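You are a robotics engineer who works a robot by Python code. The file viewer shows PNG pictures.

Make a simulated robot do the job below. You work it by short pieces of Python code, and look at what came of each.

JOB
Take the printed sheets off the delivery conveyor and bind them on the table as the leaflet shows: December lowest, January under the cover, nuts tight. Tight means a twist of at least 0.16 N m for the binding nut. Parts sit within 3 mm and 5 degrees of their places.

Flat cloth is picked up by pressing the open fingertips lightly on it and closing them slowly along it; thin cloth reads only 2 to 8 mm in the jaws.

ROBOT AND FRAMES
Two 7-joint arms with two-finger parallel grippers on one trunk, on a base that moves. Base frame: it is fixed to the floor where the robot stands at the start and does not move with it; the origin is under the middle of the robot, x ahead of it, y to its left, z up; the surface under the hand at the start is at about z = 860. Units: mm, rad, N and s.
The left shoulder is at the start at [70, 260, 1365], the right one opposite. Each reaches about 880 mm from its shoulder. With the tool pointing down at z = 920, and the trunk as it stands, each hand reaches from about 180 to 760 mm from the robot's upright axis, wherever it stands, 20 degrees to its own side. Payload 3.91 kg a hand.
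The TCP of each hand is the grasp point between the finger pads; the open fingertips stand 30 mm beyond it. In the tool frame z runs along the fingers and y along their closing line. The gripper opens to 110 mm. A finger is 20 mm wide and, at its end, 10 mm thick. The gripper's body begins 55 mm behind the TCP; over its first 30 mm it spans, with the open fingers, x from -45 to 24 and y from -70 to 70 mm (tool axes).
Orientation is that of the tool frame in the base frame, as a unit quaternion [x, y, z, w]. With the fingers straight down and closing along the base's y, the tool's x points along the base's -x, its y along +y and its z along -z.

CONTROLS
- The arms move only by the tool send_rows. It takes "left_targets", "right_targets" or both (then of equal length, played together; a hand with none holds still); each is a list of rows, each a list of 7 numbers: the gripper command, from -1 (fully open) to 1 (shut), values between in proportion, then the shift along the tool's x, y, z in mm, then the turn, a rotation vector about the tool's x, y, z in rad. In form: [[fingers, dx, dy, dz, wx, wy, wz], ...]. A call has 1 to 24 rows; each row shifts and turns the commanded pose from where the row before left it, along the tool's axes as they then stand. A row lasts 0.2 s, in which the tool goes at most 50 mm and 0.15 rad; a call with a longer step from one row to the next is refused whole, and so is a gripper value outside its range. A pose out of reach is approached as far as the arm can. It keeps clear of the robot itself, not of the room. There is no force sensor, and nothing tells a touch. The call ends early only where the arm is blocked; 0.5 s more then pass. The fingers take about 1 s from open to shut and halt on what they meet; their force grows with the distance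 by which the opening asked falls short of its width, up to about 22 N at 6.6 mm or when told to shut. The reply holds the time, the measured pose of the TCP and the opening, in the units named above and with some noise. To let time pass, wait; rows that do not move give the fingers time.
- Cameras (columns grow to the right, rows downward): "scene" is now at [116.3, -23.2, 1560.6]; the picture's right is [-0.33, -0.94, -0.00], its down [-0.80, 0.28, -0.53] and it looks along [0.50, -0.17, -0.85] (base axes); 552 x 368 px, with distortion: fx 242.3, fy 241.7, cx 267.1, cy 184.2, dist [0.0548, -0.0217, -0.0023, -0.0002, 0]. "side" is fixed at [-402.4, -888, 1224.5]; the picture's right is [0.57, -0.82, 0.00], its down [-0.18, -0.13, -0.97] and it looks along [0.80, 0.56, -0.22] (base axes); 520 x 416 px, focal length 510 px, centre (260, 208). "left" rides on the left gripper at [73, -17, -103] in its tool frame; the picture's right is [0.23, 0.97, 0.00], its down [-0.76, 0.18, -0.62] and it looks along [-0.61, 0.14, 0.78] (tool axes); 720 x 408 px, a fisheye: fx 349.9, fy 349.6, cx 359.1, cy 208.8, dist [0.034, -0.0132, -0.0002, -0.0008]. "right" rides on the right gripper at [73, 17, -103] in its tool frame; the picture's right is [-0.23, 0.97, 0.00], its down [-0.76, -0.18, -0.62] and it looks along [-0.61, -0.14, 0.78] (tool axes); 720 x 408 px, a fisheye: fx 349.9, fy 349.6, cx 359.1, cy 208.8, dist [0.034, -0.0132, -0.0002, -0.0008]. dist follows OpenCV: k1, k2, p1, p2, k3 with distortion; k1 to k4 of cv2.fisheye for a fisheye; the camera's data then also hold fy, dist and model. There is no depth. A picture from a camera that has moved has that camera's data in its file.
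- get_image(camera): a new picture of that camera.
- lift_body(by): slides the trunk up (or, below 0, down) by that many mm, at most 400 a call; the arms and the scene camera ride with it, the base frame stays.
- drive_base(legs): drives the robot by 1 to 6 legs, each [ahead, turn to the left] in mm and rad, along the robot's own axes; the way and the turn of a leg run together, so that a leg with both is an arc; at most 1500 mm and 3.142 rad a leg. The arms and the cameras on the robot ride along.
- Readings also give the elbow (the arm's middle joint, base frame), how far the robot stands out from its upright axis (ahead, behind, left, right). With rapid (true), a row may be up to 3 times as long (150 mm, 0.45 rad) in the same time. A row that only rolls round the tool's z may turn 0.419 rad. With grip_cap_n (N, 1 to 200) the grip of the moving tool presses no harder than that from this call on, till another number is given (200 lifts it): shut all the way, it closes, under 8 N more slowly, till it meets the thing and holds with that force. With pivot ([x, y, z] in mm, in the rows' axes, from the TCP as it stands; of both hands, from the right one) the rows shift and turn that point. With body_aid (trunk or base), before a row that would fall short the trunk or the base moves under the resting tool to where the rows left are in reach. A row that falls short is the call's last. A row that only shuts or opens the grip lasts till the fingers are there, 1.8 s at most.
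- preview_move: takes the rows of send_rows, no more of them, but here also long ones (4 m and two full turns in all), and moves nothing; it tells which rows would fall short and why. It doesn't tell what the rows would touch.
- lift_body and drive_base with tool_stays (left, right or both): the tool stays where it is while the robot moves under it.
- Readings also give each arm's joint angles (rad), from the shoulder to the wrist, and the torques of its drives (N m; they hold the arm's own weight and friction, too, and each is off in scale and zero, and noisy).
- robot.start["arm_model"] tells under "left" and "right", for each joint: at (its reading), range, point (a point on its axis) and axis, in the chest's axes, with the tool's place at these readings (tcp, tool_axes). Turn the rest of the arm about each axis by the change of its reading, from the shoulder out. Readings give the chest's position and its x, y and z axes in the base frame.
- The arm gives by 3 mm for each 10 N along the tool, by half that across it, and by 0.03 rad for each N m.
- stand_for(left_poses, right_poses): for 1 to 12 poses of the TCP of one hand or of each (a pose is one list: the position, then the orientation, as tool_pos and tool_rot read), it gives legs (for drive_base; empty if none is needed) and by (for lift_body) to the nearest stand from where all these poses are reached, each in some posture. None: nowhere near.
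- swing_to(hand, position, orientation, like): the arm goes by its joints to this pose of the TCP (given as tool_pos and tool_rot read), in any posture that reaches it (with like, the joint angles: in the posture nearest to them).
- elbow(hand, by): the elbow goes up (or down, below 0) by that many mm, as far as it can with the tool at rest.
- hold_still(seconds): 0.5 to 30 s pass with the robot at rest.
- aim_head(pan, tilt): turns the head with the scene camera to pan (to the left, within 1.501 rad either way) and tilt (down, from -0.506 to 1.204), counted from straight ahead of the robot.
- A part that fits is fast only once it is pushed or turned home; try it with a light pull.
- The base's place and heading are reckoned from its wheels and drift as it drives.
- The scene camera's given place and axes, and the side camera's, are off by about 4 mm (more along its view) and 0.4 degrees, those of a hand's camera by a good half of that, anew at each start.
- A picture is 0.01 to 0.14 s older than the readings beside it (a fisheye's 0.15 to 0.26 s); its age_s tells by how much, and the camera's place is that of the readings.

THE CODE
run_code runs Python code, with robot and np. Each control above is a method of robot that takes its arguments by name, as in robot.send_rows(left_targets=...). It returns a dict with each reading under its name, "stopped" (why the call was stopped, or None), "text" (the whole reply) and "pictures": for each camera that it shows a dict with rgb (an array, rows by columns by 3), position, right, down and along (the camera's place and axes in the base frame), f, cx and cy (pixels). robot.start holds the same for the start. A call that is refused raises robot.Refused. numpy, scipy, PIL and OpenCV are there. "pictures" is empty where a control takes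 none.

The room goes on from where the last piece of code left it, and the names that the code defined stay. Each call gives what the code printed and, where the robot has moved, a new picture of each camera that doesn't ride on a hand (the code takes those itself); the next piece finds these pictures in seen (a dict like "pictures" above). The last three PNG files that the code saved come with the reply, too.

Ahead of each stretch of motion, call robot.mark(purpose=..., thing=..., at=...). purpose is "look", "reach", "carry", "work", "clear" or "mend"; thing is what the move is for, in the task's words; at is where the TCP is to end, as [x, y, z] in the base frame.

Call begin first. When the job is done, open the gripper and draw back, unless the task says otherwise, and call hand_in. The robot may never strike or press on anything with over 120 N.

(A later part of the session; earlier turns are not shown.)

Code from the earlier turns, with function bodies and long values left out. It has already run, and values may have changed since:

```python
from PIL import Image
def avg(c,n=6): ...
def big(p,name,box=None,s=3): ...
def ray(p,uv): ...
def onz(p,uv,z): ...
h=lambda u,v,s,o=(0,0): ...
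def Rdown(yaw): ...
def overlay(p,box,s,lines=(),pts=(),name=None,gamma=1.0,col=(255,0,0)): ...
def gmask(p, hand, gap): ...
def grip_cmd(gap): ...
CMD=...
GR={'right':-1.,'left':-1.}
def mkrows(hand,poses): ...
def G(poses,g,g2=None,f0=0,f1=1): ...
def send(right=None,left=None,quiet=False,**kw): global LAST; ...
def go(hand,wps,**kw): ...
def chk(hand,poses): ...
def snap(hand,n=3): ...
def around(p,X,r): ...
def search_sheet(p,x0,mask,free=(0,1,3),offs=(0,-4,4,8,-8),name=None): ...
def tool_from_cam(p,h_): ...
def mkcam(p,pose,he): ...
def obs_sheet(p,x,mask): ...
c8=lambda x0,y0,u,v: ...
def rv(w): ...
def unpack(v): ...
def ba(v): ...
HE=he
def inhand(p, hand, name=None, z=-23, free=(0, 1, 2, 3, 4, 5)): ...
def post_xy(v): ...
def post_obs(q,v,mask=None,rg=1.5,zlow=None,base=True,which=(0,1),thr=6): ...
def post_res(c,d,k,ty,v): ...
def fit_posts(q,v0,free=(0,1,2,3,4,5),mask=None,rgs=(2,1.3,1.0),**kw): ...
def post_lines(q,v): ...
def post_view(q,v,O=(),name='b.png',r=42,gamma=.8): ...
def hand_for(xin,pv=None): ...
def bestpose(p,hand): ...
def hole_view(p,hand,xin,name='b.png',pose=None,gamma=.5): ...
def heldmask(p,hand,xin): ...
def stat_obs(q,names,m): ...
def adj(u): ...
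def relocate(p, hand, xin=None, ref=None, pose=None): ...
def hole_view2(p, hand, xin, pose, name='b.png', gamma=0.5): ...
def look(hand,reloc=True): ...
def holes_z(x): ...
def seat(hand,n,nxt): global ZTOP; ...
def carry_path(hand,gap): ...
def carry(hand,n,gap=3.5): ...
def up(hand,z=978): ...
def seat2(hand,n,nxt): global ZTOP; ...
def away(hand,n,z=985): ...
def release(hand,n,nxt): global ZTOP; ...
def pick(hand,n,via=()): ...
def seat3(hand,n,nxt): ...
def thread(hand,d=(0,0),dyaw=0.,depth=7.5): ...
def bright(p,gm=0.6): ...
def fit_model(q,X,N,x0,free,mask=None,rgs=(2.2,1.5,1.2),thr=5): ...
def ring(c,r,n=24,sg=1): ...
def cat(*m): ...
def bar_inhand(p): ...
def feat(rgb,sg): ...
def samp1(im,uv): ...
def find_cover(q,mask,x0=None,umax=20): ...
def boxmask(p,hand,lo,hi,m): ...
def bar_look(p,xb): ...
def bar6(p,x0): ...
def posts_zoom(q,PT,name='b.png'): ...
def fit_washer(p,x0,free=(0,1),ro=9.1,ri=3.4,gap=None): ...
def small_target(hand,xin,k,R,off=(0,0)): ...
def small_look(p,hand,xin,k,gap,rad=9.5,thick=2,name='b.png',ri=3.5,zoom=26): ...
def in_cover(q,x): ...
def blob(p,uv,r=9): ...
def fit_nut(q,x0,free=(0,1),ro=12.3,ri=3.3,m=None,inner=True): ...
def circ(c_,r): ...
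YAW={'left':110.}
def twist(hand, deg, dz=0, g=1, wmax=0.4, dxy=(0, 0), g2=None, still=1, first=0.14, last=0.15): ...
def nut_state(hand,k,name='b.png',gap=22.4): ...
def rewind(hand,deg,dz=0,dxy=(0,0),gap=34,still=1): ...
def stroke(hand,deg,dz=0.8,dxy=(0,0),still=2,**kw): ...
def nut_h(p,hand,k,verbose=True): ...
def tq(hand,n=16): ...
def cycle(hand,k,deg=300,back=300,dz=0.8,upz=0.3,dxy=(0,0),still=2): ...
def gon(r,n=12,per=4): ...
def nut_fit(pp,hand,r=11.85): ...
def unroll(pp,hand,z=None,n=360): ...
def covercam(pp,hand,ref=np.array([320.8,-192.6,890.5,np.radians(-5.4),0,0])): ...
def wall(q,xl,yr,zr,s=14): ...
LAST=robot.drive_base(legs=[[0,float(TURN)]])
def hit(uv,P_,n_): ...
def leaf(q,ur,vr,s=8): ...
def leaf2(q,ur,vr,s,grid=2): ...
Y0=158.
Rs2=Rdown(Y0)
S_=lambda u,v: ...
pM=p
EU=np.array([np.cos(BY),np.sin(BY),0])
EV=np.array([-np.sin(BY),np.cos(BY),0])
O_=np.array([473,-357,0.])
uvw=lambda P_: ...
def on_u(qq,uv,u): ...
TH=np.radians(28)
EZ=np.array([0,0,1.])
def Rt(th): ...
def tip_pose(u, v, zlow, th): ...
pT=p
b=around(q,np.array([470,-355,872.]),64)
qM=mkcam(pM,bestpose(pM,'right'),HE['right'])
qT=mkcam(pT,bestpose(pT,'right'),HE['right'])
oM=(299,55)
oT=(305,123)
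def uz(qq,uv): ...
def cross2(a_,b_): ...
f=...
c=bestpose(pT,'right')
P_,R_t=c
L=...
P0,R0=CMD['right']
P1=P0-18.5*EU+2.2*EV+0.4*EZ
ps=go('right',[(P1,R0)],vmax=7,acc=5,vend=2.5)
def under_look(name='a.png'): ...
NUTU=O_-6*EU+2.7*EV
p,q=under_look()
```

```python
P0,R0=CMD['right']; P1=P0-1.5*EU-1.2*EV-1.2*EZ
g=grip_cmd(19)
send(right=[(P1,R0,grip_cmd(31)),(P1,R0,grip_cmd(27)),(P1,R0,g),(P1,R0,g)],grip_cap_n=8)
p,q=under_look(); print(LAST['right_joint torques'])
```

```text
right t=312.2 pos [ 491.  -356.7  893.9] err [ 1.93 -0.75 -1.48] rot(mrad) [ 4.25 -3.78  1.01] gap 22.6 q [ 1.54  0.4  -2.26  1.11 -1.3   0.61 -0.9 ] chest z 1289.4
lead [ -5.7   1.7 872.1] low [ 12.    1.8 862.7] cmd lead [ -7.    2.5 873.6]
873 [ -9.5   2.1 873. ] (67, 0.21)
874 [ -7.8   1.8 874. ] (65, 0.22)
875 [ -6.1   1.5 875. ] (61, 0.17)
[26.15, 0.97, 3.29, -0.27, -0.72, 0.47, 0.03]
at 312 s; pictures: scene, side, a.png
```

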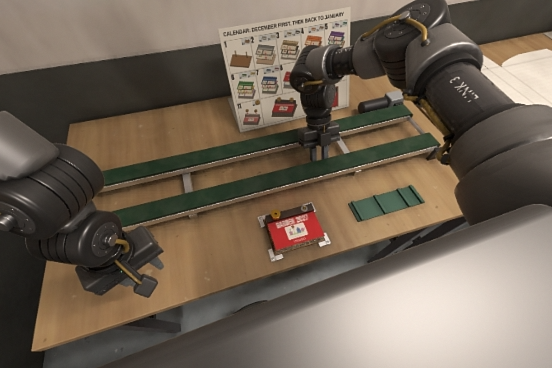

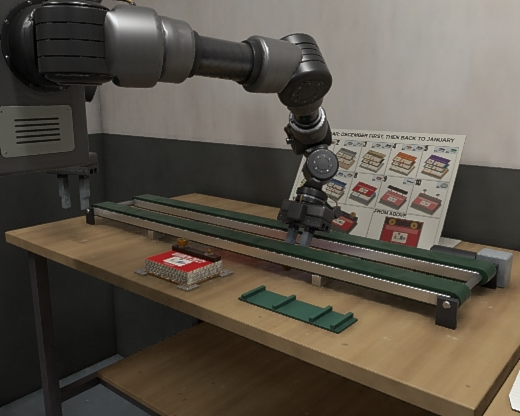

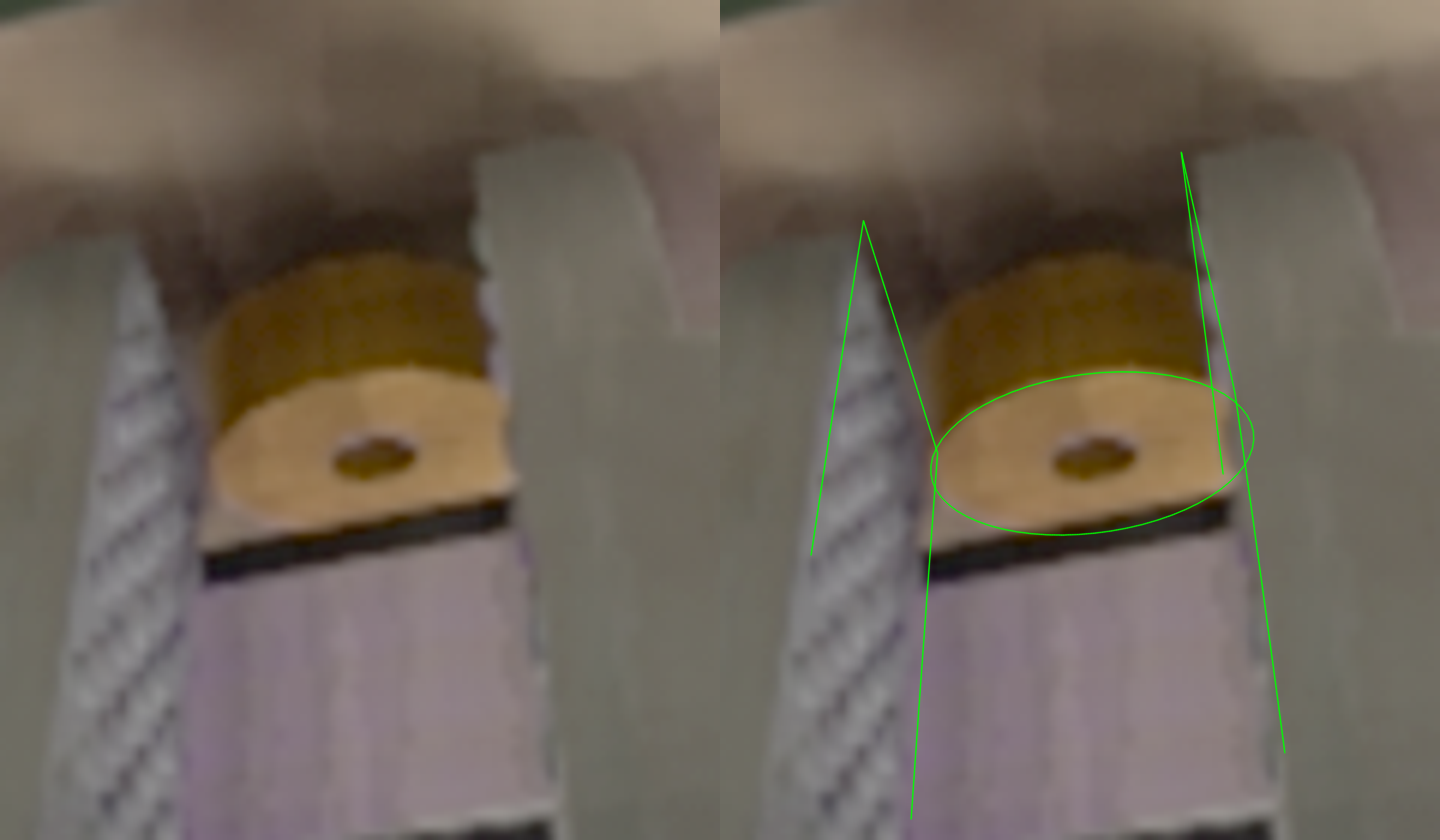

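```python
P0,R0=CMD['right']; P1=P0+30*EU+0.8*EZ
ps=go('right',[(P0+4*EU+0.8*EZ,R0,1),(P1,R0)],vmax=9,acc=4,vend=4)
robot.mark(purpose='mend',thing='binding nut',at=list(P1))
send(right=G(ps+[ps[-1]],g))
NUTU=O_+23*EU+2*EV
p,q=under_look(); big(p,'b.png',(0,0,720,408),2); big(avg('scene',6),'c.png',(260,120,400,230),8)
```

```text
right t=313.7 pos [ 520.1 -357.5  894.2] err [ 1.15  1.17 -1.98] rot(mrad) [ 4.25 -3.78  1.01] gap 22.6 q [ 1.52  0.27 -2.38  0.85 -1.31  0.77 -1.03] chest z 1289.4
lead [ 24.2   3.5 872.2] low [ 41.9   3.5 862.9] cmd lead [ 23.    2.5 874.4]
873 [ 24.5   1.  873. ] (11, 0.09)
874 [ 25.3   3.5 874. ] (12, 0.13)
875 [ 26.6   4.2 875. ] (11, 0.49)
at 314 s; pictures: scene, side, a.png, b.png, c.png
```

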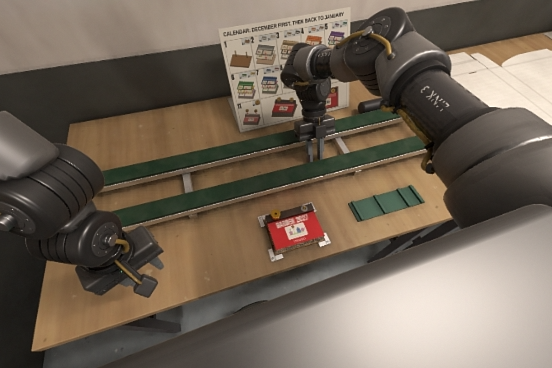

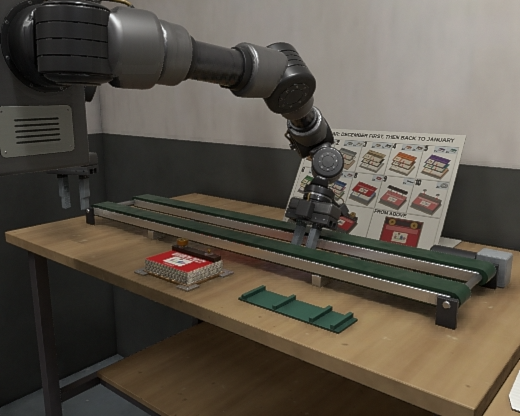

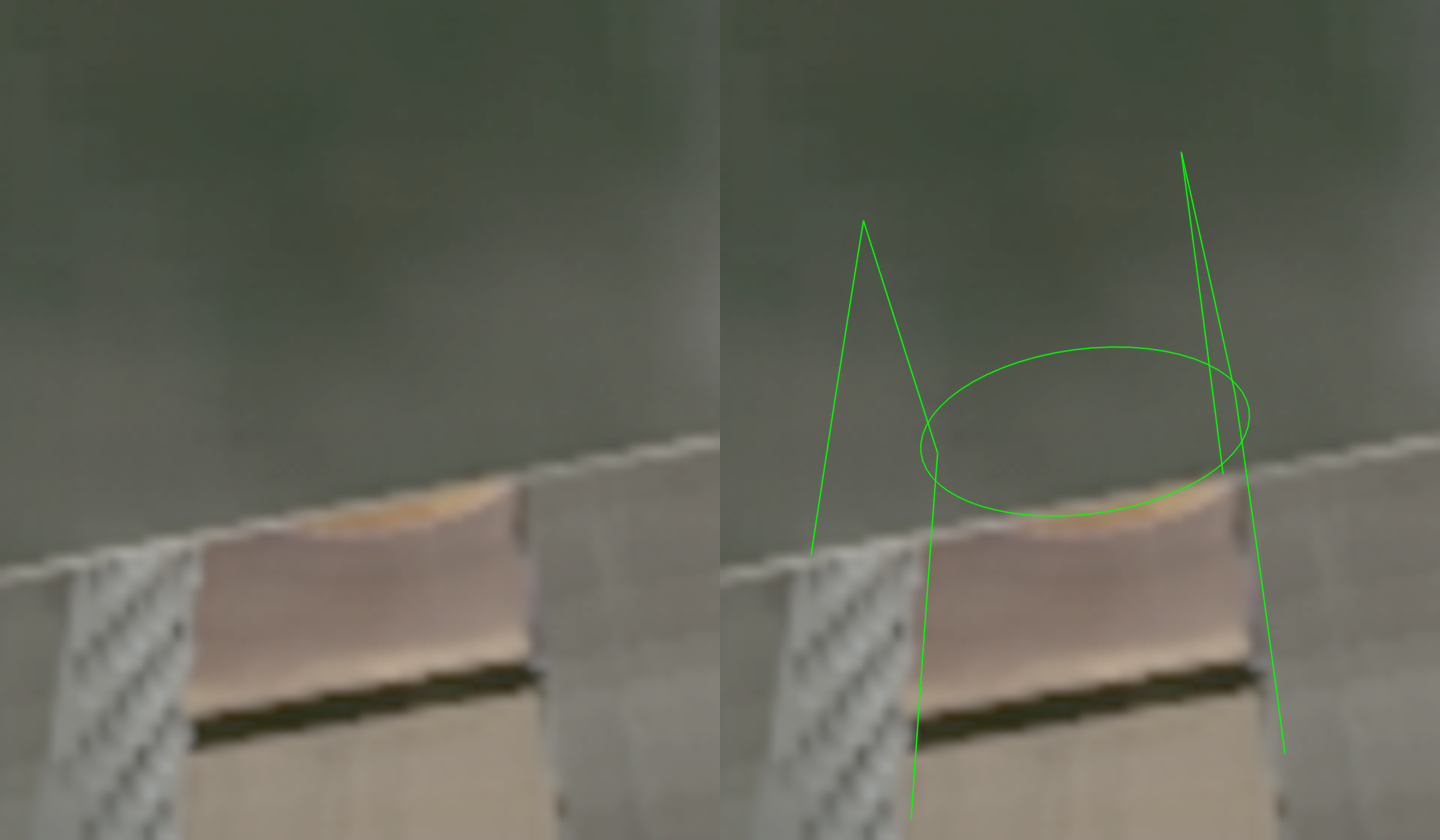

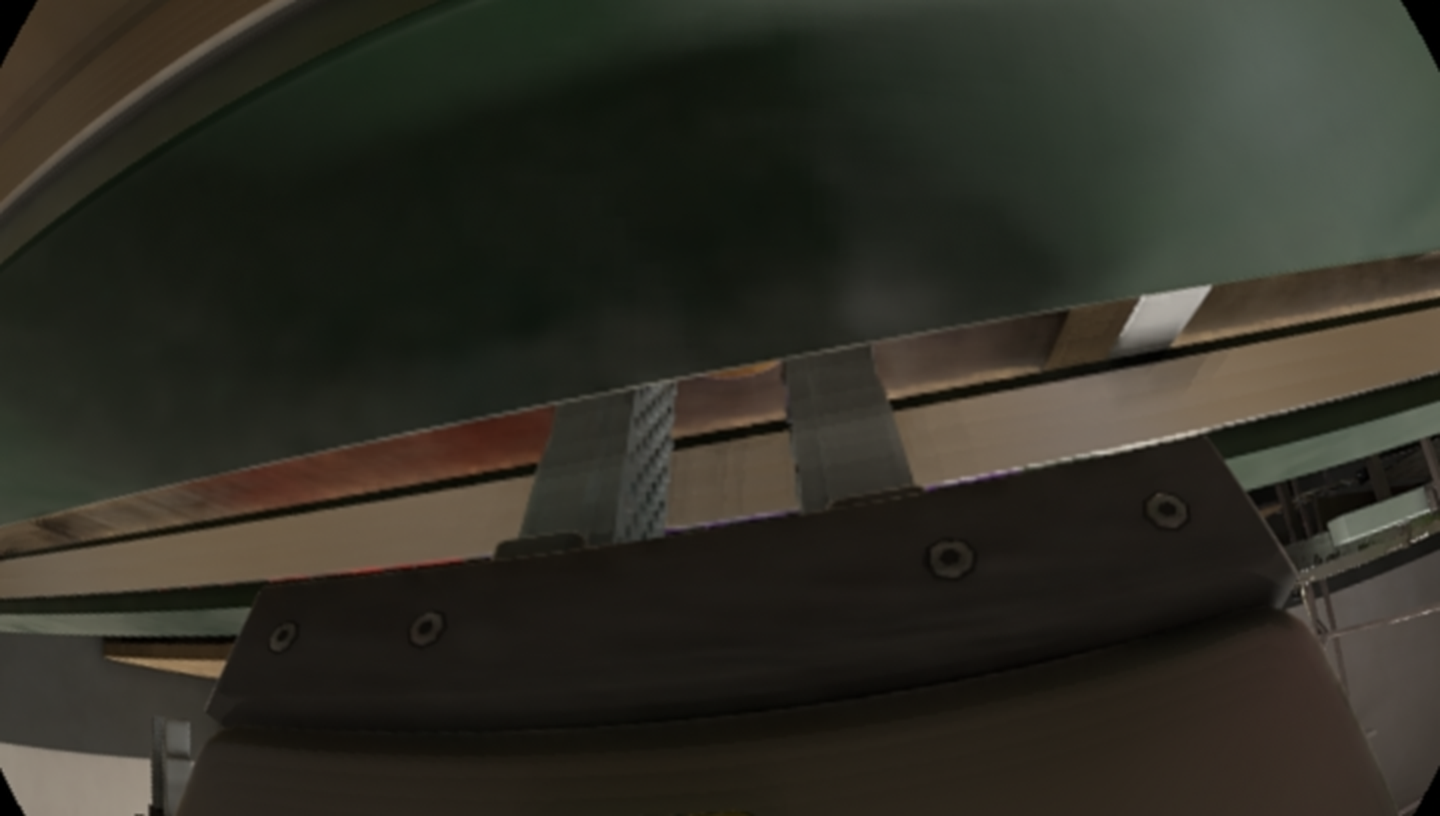

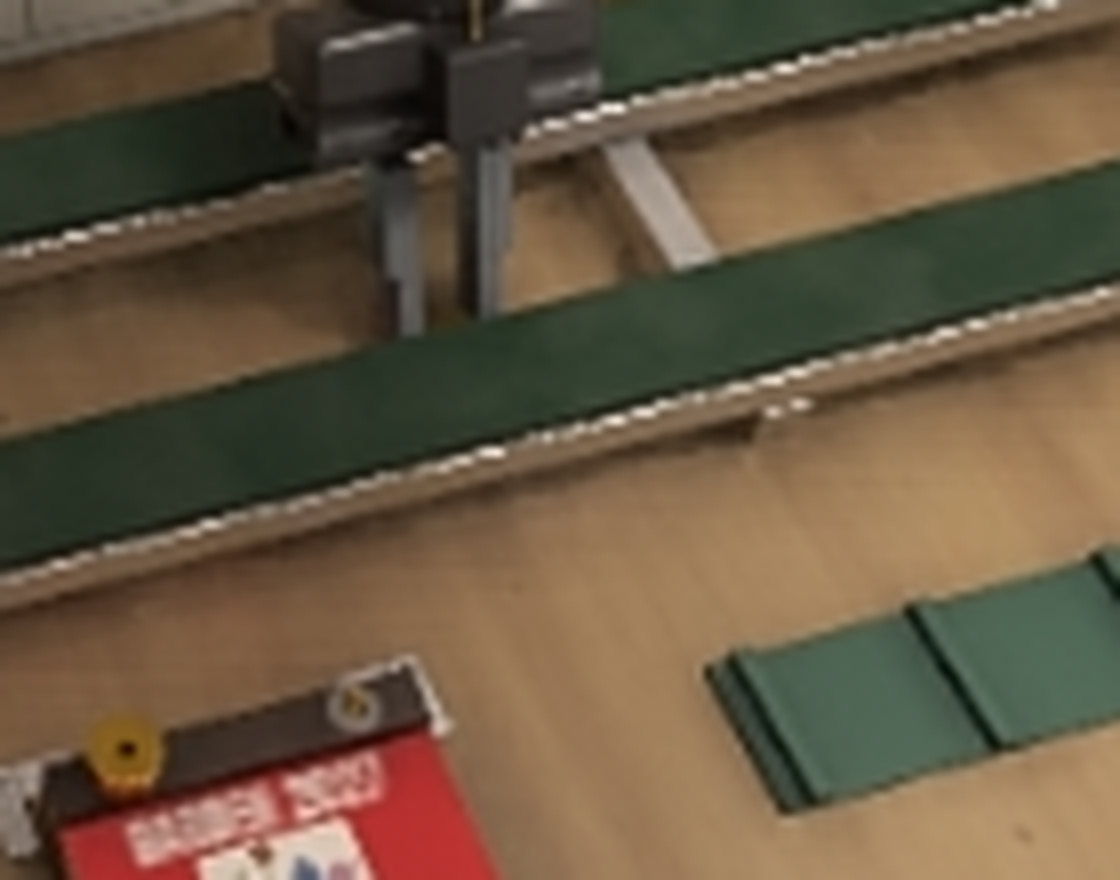

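```python
P0,R0=CMD['right']; g=grip_cmd(36)
fs=[0.12,0.35,0.6,0.82,0.95,1.0]
ps=[tip_pose(23+(12.3-23)*f_,2.5+0.7*f_,865+1.5*np.sin(np.pi*f_)-1.5*f_,TH*(1-f_)) for f_ in fs]
print(np.abs(np.array(mkrows('right',G(ps,g)))).max(0))
robot.mark(purpose='mend',thing='binding nut',at=list(ps[-1][0]))
send(right=[(P0,R0,g)]+G(ps+[ps[-1]],g))
p=snap('right',8); big(p,'a.png',(200,60,560,340),3)
q=mkcam(p,(np.zeros(3),Rdown(-90)),HE['right']); c=bestpose(p,'right'); print(c[0],uvw(c[0]))
for z in (-17.5,-18.5,-19.5,-20.5):
    print(z,fit_nut(q,np.array([0,0,z,0,0,0.]),free=(0,1),ro=12.1,ri=3.4))
```

```text
[0.35 5.45 0.17 2.58 0.   0.12 0.  ]
right t=315.9 pos [ 495.8 -356.3  892.1] err [ 0.3  -0.47 -1.4 ] rot(mrad) [ 1.91 -2.09  4.72] gap 35.8 q [ 1.57  0.69 -2.09  1.66 -1.06 -0.04 -0.58] chest z 1289.4
[ 495.9  -356.38  891.98] [ 22.8   2.7 892. ]
-17.5 (array([ -0.16,   1.38, -17.5 ,   0.  ,   0.  ,   0.  ]), 72, 0.12)
-18.5 (array([ -0.06,   1.98, -18.5 ,   0.  ,   0.  ,   0.  ]), 72, 0.18)
-19.5 (array([  0.02,   2.61, -19.5 ,   0.  ,   0.  ,   0.  ]), 72, 0.2)
-20.5 (array([  0.13,   3.22, -20.5 ,   0.  ,   0.  ,   0.  ]), 72, 0.21)
at 316 s; pictures: scene, side, a.png
```

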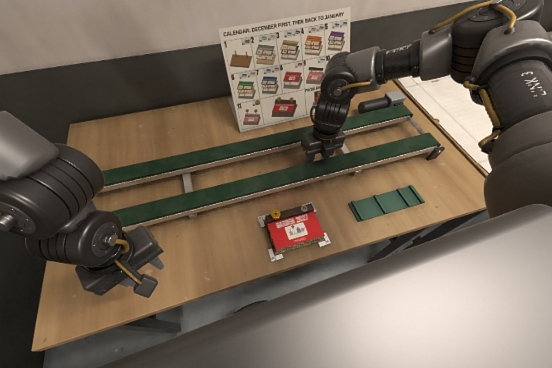

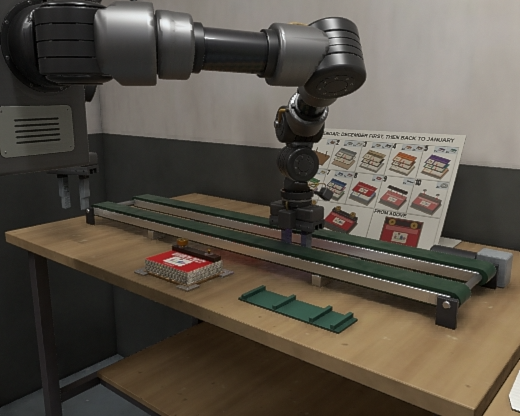

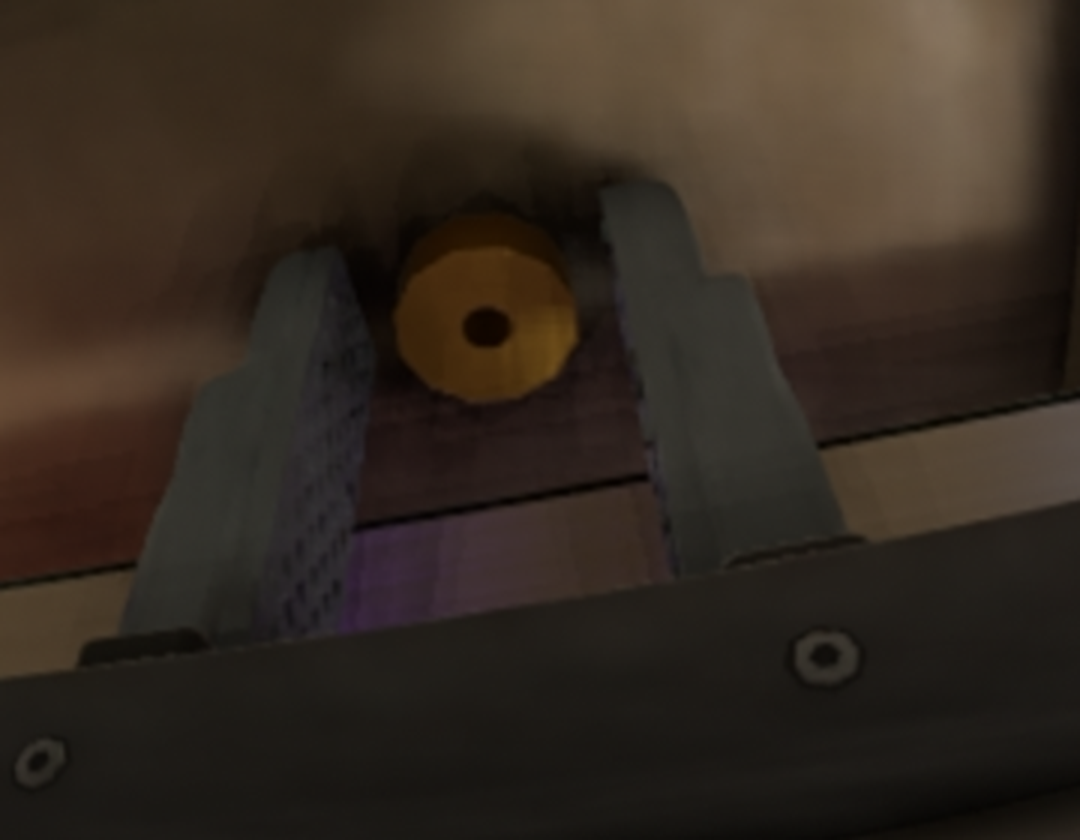

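```python
P0,R0=CMD['right']; P1=P0-R0[:,0]*1.8
send(right=[(P1,R0,grip_cmd(32)),(P1,R0,grip_cmd(28)),(P1,R0,1),(P1,R0,1)],grip_cap_n=200)
p=snap('right',6); big(p,'a.png',(200,60,560,340),3)
q=mkcam(p,(np.zeros(3),Rdown(-90)),HE['right'])
for z in (-17.5,-18.5,-19.5):
    print(z,fit_nut(q,np.array([0,0,z,0,0,0.]),free=(0,1),ro=12.1,ri=3.4))
```

```text
right t=317.2 pos [ 495.6 -356.4  891.5] err [ 1.89 -0.73 -2.  ] rot(mrad) [ 4.   -0.18  2.73] gap 22.5 q [ 1.57  0.69 -2.09  1.66 -1.06 -0.04 -0.58] chest z 1289.4
-17.5 (array([ -0.04,  -0.96, -17.5 ,   0.  ,   0.  ,   0.  ]), 72, 0.19)
-18.5 (array([  0.08,  -0.39, -18.5 ,   0.  ,   0.  ,   0.  ]), 72, 0.1)
-19.5 (array([  0.21,   0.19, -19.5 ,   0.  ,   0.  ,   0.  ]), 72, 0.2)
at 317 s; pictures: scene, side, a.png
```

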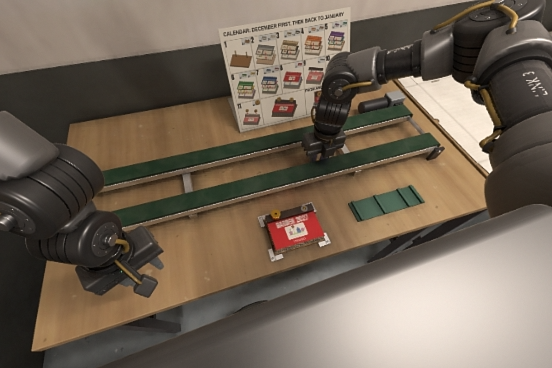

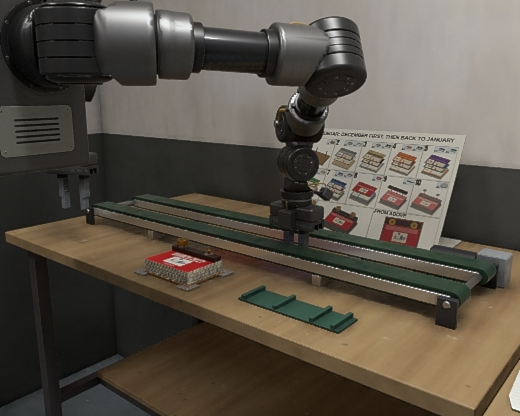

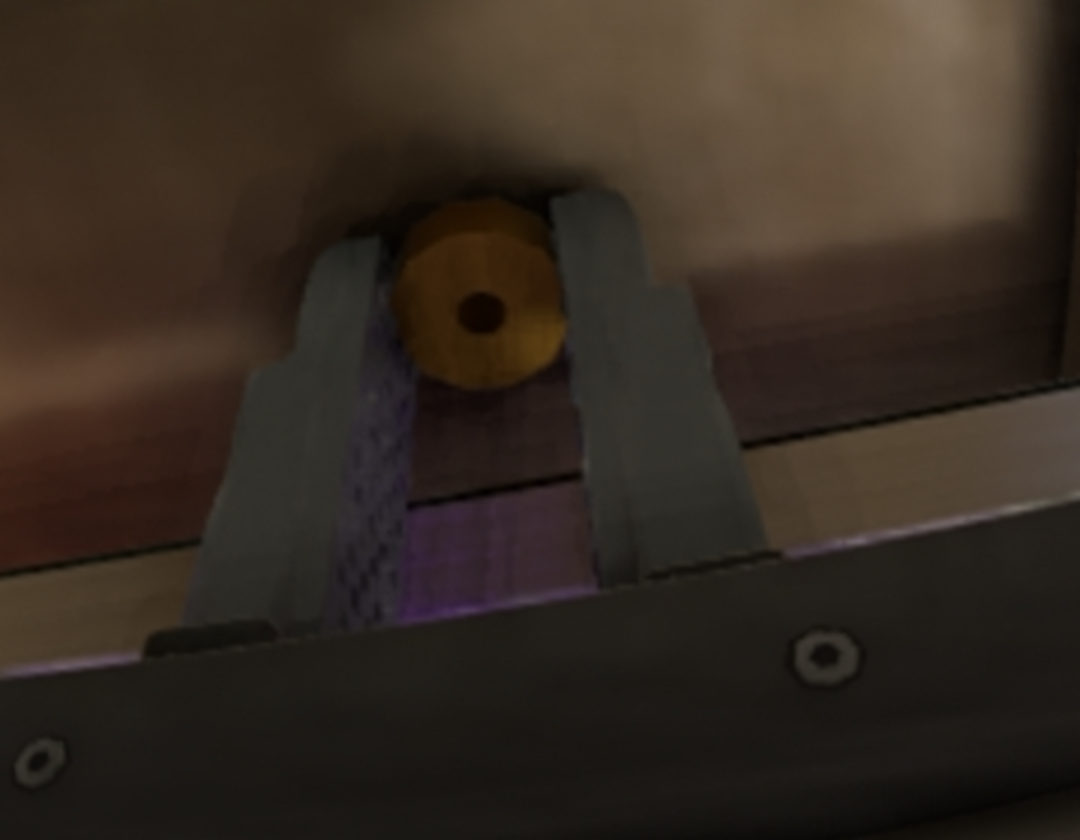

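```python
xin=np.array([0.08,-0.39,-18.5,0,0,0.]); Tc=np.array([352.7,-234.7])
P0,R0=CMD['right']; A_=np.r_[(P0+4*EU)[:2],980]; B_=np.r_[Tc,995]
ps=go('right',[(A_,R0,18),((A_+B_)/2+[0,0,3],Rdown(76),30),(B_,Rs2,15),(np.r_[Tc,973],Rs2)],vmax=36,acc=11,vend=8,wmax=0.145)
print(len(ps)); 
for a_ in ps: print(np.round(a_[0]),round(np.degrees(np.arctan2(a_[1][1,0],a_[1][0,0]))),end=' | ')
chk('right',ps)
robot.mark(purpose='carry',thing='binding nut',at=[*Tc,940])
k_=len(ps)+1-24
send(right=G(ps[:k_],1))
if LAST['right_finger_gap']>21.5:
    send(right=G(ps[k_:]+[ps[-1]],1)); YAW['right']=Y0
p=snap('right',5); big(p,'a.png',(120,0,560,340),2.5)
q=mkcam(p,(np.zeros(3),Rdown(-90)),HE['right'])
f=fit_nut(q,xin,free=(0,1),ro=12.1,ri=3.4); print(f)
if p['gap']>21.5:
    xin=f[0]; d,x=small_look(p,'right',xin,1,p['gap'],rad=12.5,thick=13,zoom=45); print(x, LAST['right_joint torques'])
```

```text
27
[ 494. -356.  900.] -5 | [ 495. -356.  916.] -5 | [ 496. -356.  943.] -5 | [ 494. -353.  976.] -5 | [ 489. -349.  980.] 3 | [ 483. -344.  982.] 11 | [ 476. -338.  983.] 19 | [ 469. -332.  984.] 27 | [ 461. -326.  985.] 35 | [ 454. -320.  986.] 44 | [ 447. -314.  987.] 52 | [ 440. -308.  988.] 60 | [ 433. -301.  989.] 68 | [ 425. -295.  990.] 76 | [ 418. -289.  991.] 84 | [ 411. -283.  991.] 92 | [ 404. -277.  992.] 100 | [ 397. -271.  992.] 108 | [ 390. -266.  993.] 116 | [ 382. -260.  993.] 124 | [ 375. -254.  994.] 133 | [ 368. -248.  994.] 141 | [ 362. -242.  994.] 148 | [ 359. -240.  994.] 155 | [ 354. -236.  989.] 158 | [ 353. -235.  978.] 158 | [ 353. -235.  973.] 158 | right preview: every row is in reach
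right t=318.5 pos [ 492.4 -354.2  975.1] err [-1.42 -1.26 -1.22] rot(mrad) [ 2.   -0.09  1.93] gap 22.5 q [ 1.72  0.73 -2.03  1.78 -1.2   0.03 -0.51] chest z 1297.4
right t=323.5 pos [ 352.  -234.7  971.3] err [-0.7  0.  -1.7] rot(mrad) [ 5.89 -1.14  1.73] gap 22.5 q [ 1.71  0.51 -2.11  2.35 -1.14 -0.24 -2.63] chest z 1307.2
(array([  0.11,  -0.39, -18.5 ,   0.  ,   0.  ,   0.  ]), 72, 0.19)
cover [ 321.47 -192.2   890.12] -5.1 n 3274 rms 0.024
post top - part top [  0.03  -0.07 -42.26] TCP-cmd [-0.17 -0.2  -1.5 ]
[ 321.47 -192.2   890.12   -0.09    0.      0.  ] [20.01, -1.36, 4.25, 1.09, 0.01, 0.03, -0.01]
at 324 s; pictures: scene, side, a.png, b.png
```

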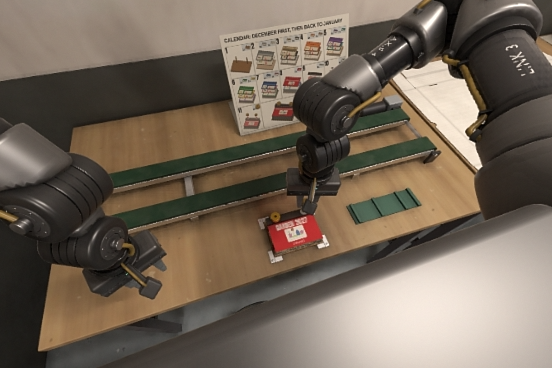

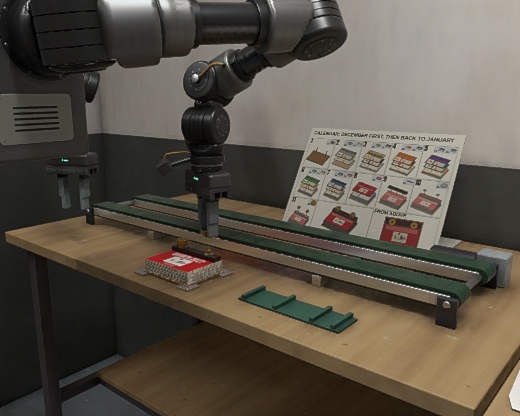

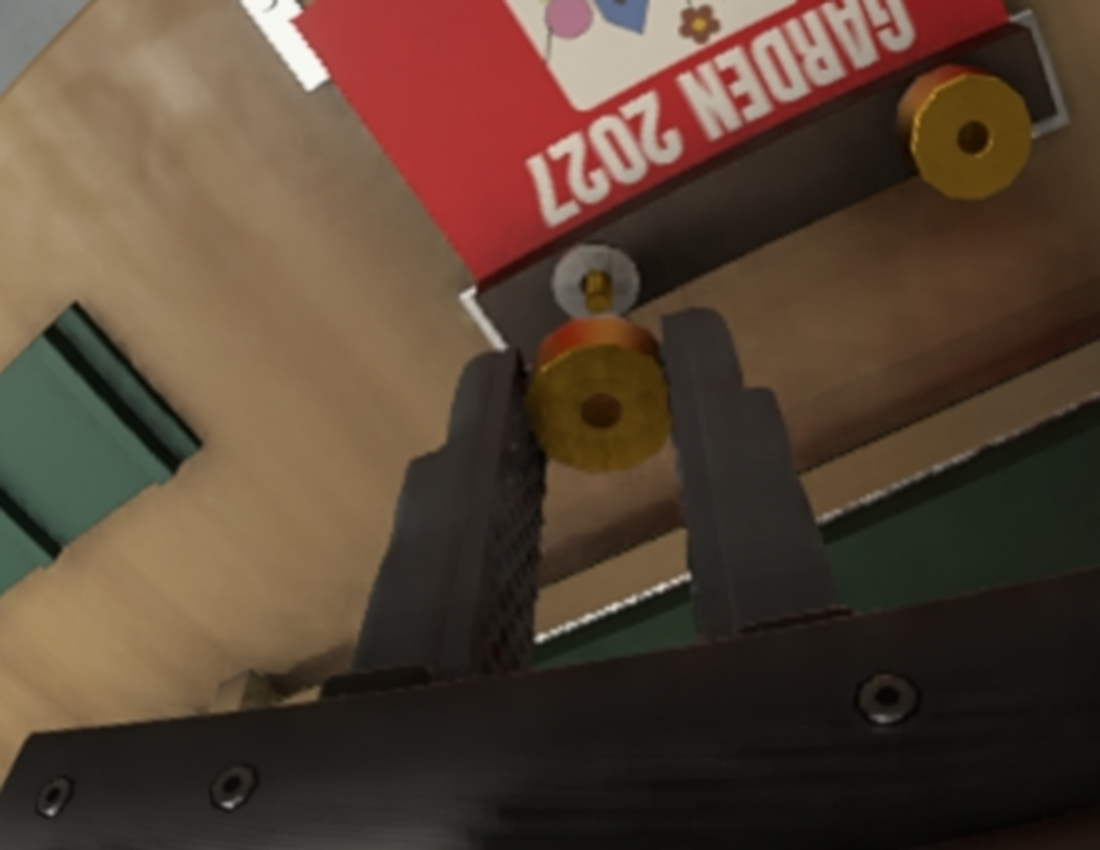

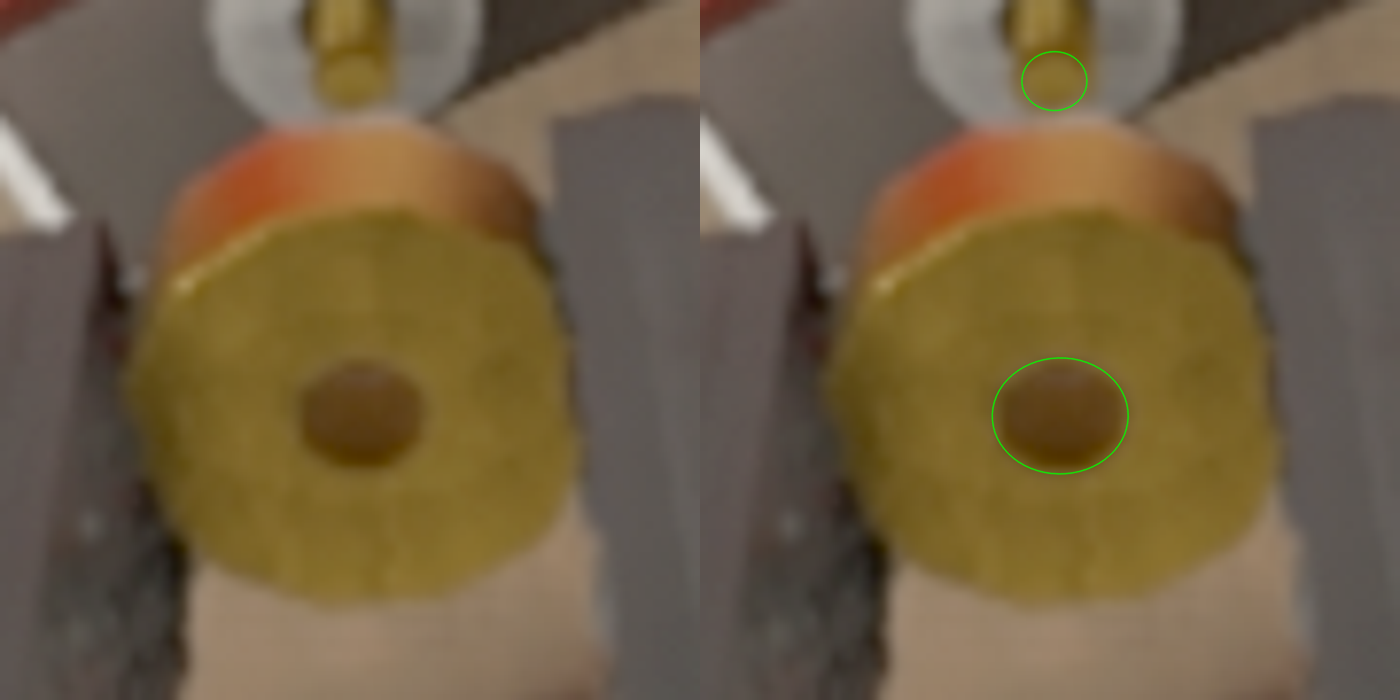

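```python
ps=go('right',[(np.r_[Tc,947],Rs2)],vmax=12,acc=8,vend=4)
send(right=G(ps+[ps[-1]],1))
p=snap('right',5)
d,x=small_look(p,'right',xin,1,22.5,rad=12.5,thick=13,zoom=45); print(x)
```

```text
right t=325.0 pos [ 353.1 -235.6  944.4] err [ 0.4 -0.9 -2.6] rot(mrad) [ 1.58 -2.34 -0.23] gap 22.5 q [ 1.63  0.51 -2.13  2.29 -1.13 -0.3  -2.68] chest z 1307.2
cover [ 321.97 -192.35  890.73] -5.08 n 3697 rms 0.029
post top - part top [  0.05   0.45 -14.29] TCP-cmd [ 0.3  -0.81 -2.87]
[ 321.97 -192.35  890.73   -0.09    0.      0.  ]
at 325 s; pictures: scene, side, b.png
```

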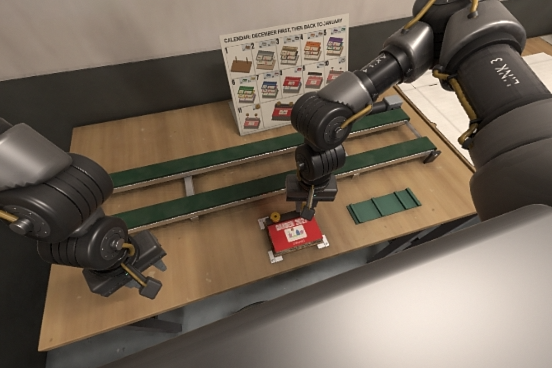

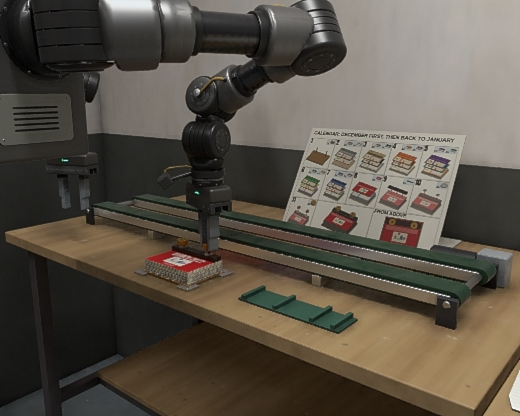

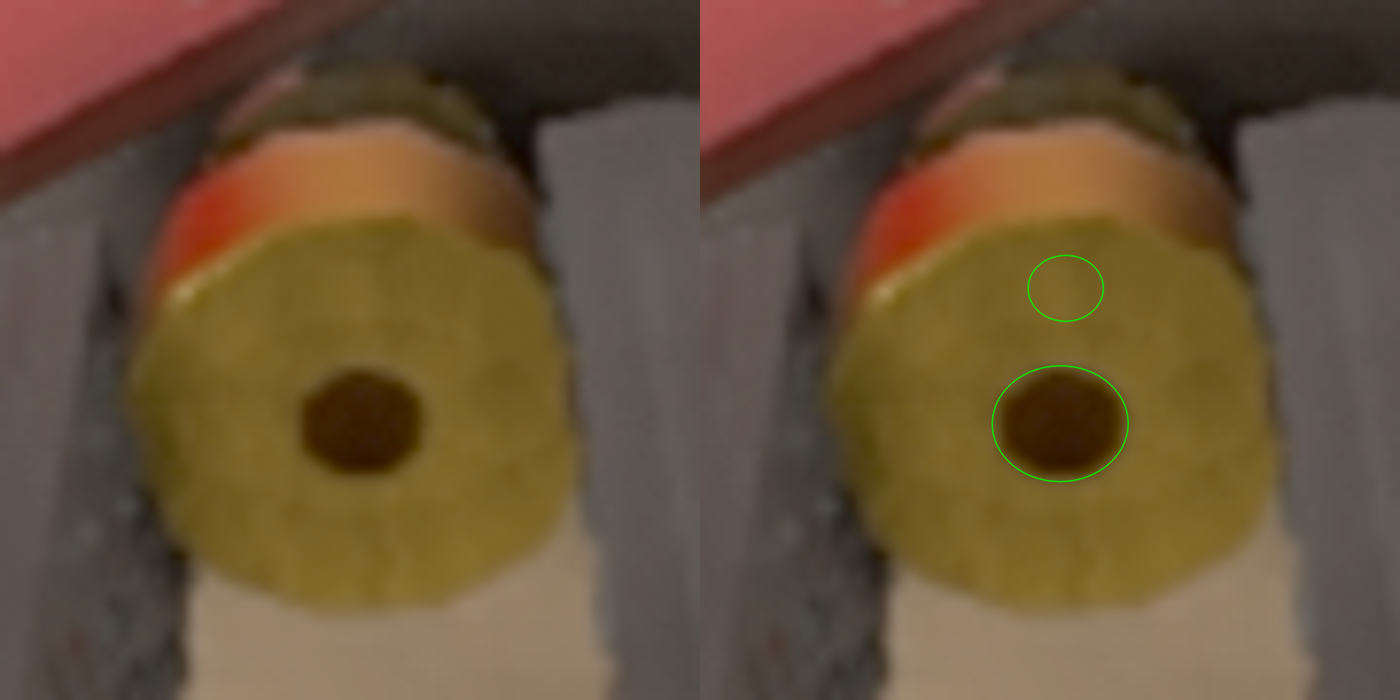

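```python
T2=Tc+np.array([0,0.4])
send(right=G([(np.r_[T2,z],Rs2) for z in (945,943,941.3,941.3)],1))
p=snap('right',5); z,x,q,PT=nut_h(p,'right',1)
q=mkcam(p,(np.zeros(3),Rdown(-90)),HE['right']); print(fit_nut(q,xin,free=(0,1),ro=12.1,ri=3.4),LAST['right_joint torques'])
big(p,'a.png',(120,0,560,340),2.5); big(avg('side',6),'c.png',(150,205,235,275),12)
```

```text
right t=325.9 pos [ 354.1 -235.2  940.3] err [ 1.4 -0.9 -1. ] rot(mrad) [-0.38 -1.96 -0.23] gap 22.5 q [ 1.62  0.51 -2.13  2.28 -1.12 -0.3  -2.69] chest z 1307.4
cover [ 322.6  -192.12  890.91] -4.83 n 3753 rms 0.03
nut top above post top 10.81  side residual [0.01 0.01]  TCP-post [ 0.42 -0.17 29.03] gap 22.5
(array([  0.04,  -0.36, -18.5 ,   0.  ,   0.  ,   0.  ]), 72, 0.2) [18.07, -0.37, 3.68, 1.49, 0.18, 0.13, -0.06]
at 326 s; pictures: scene, side, a.png, c.png
```

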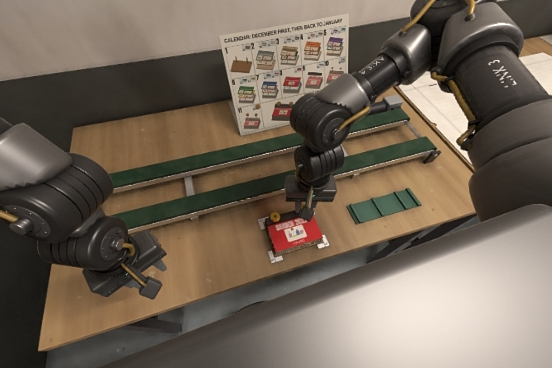

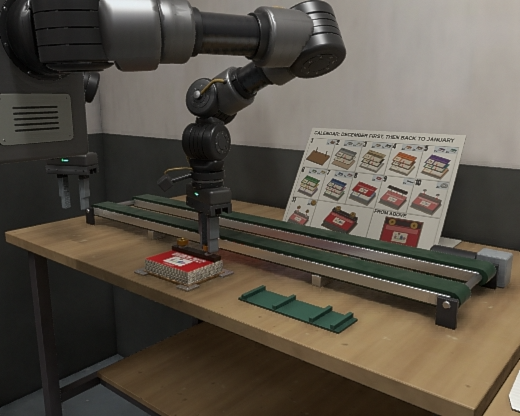

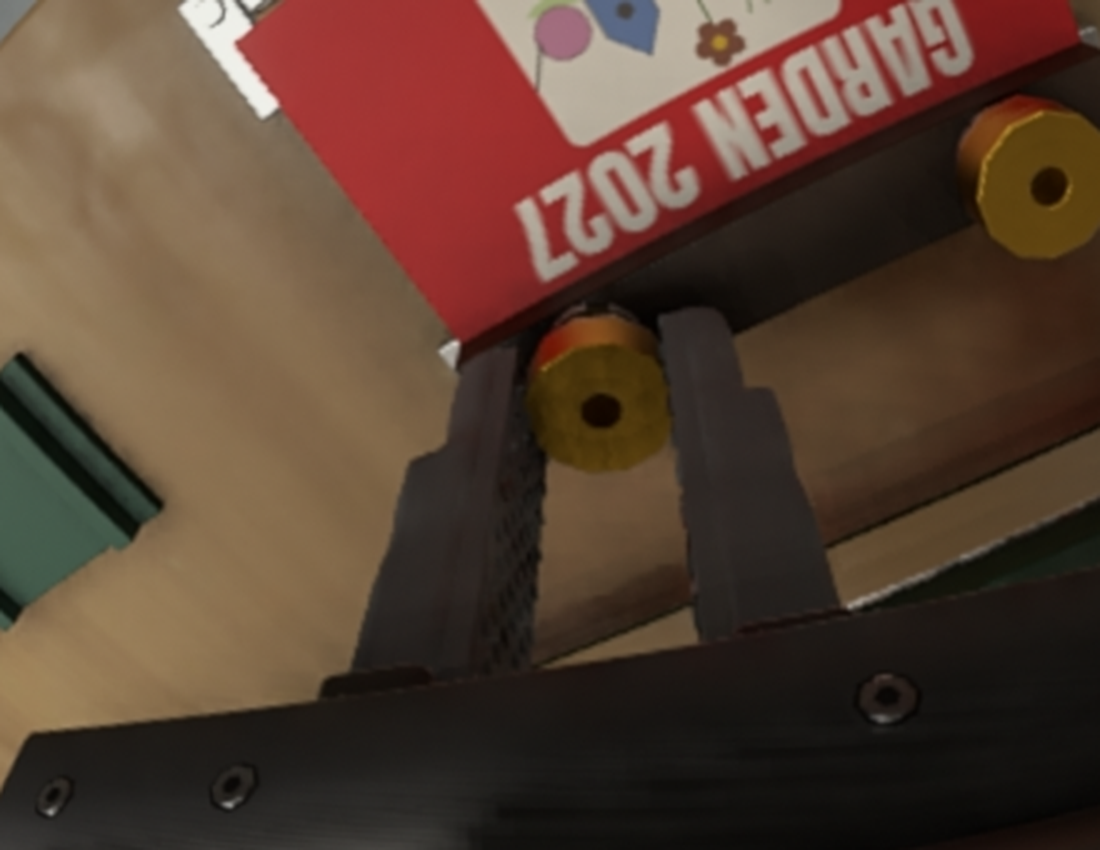

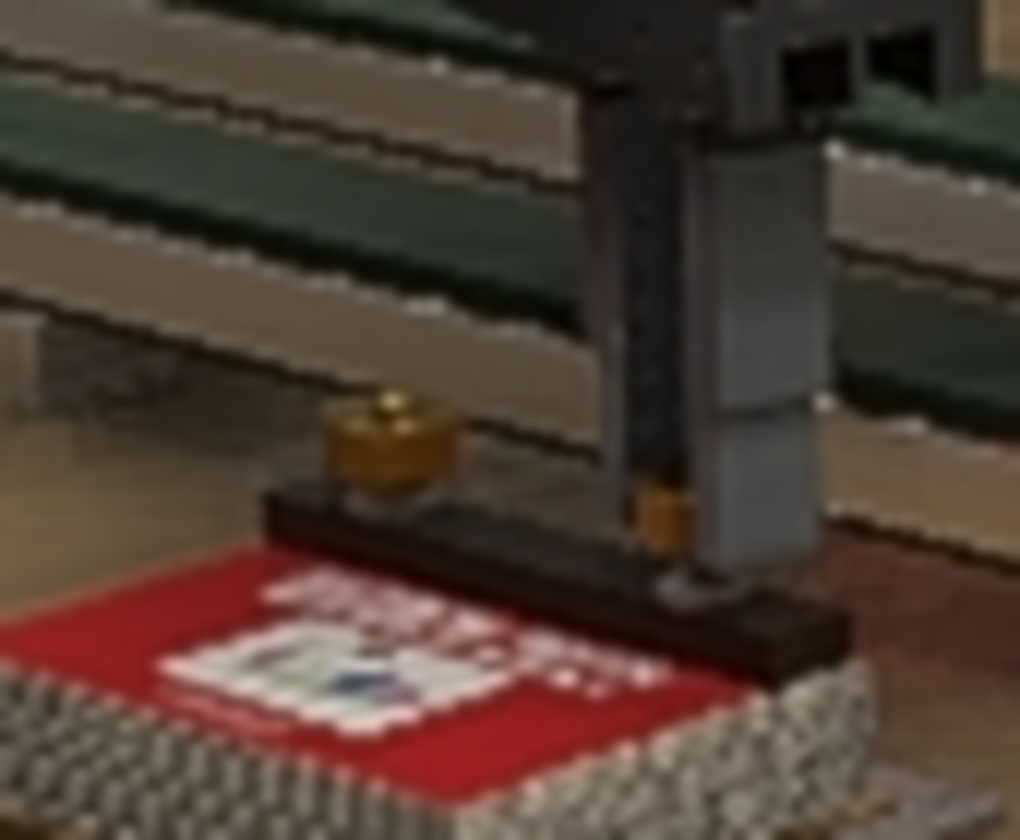

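```python
robot.mark(purpose='work',thing='binding nut',at=[*T2,936])
send(right=G(twist('right',315,dz=0.8,dxy=(-0.2,0),still=2,wmax=0.415),1))
p=snap('right',5); z,x,q,PT=nut_h(p,'right',1); print(LAST['right_joint torques'])
HIST=[p]
def strips(name='a.png'):
    im=np.vstack([unroll(pp,'right') for pp in HIST]).copy()
    for t_ in range(0,360,30): im[:,t_*4:t_*4+1][::4]=255
    Image.fromarray(im).save(name)
big(p,'a.png',(120,0,560,340),2.5); big(avg('side',6),'c.png',(150,205,235,275),12)
```

```text
right t=329.4 pos [ 353.5 -234.2  939.6] err [ 1.   0.1 -0.9] rot(mrad) [-3.12 -4.72 -0.75] gap 22.5 q [ 1.59  0.51 -2.09  2.27 -1.16 -0.31  2.81] chest z 1311.0
cover [ 322.39 -191.44  890.63] -5.1 n 6176 rms 0.022
nut top above post top 10.08  side residual [ 0.11 -0.44]  TCP-post [ 0.37  0.03 27.95] gap 22.5
[17.44, -0.92, 3.5, 1.95, 0.21, 0.3, 0.05]
at 329 s; pictures: scene, side, a.png, c.png
```

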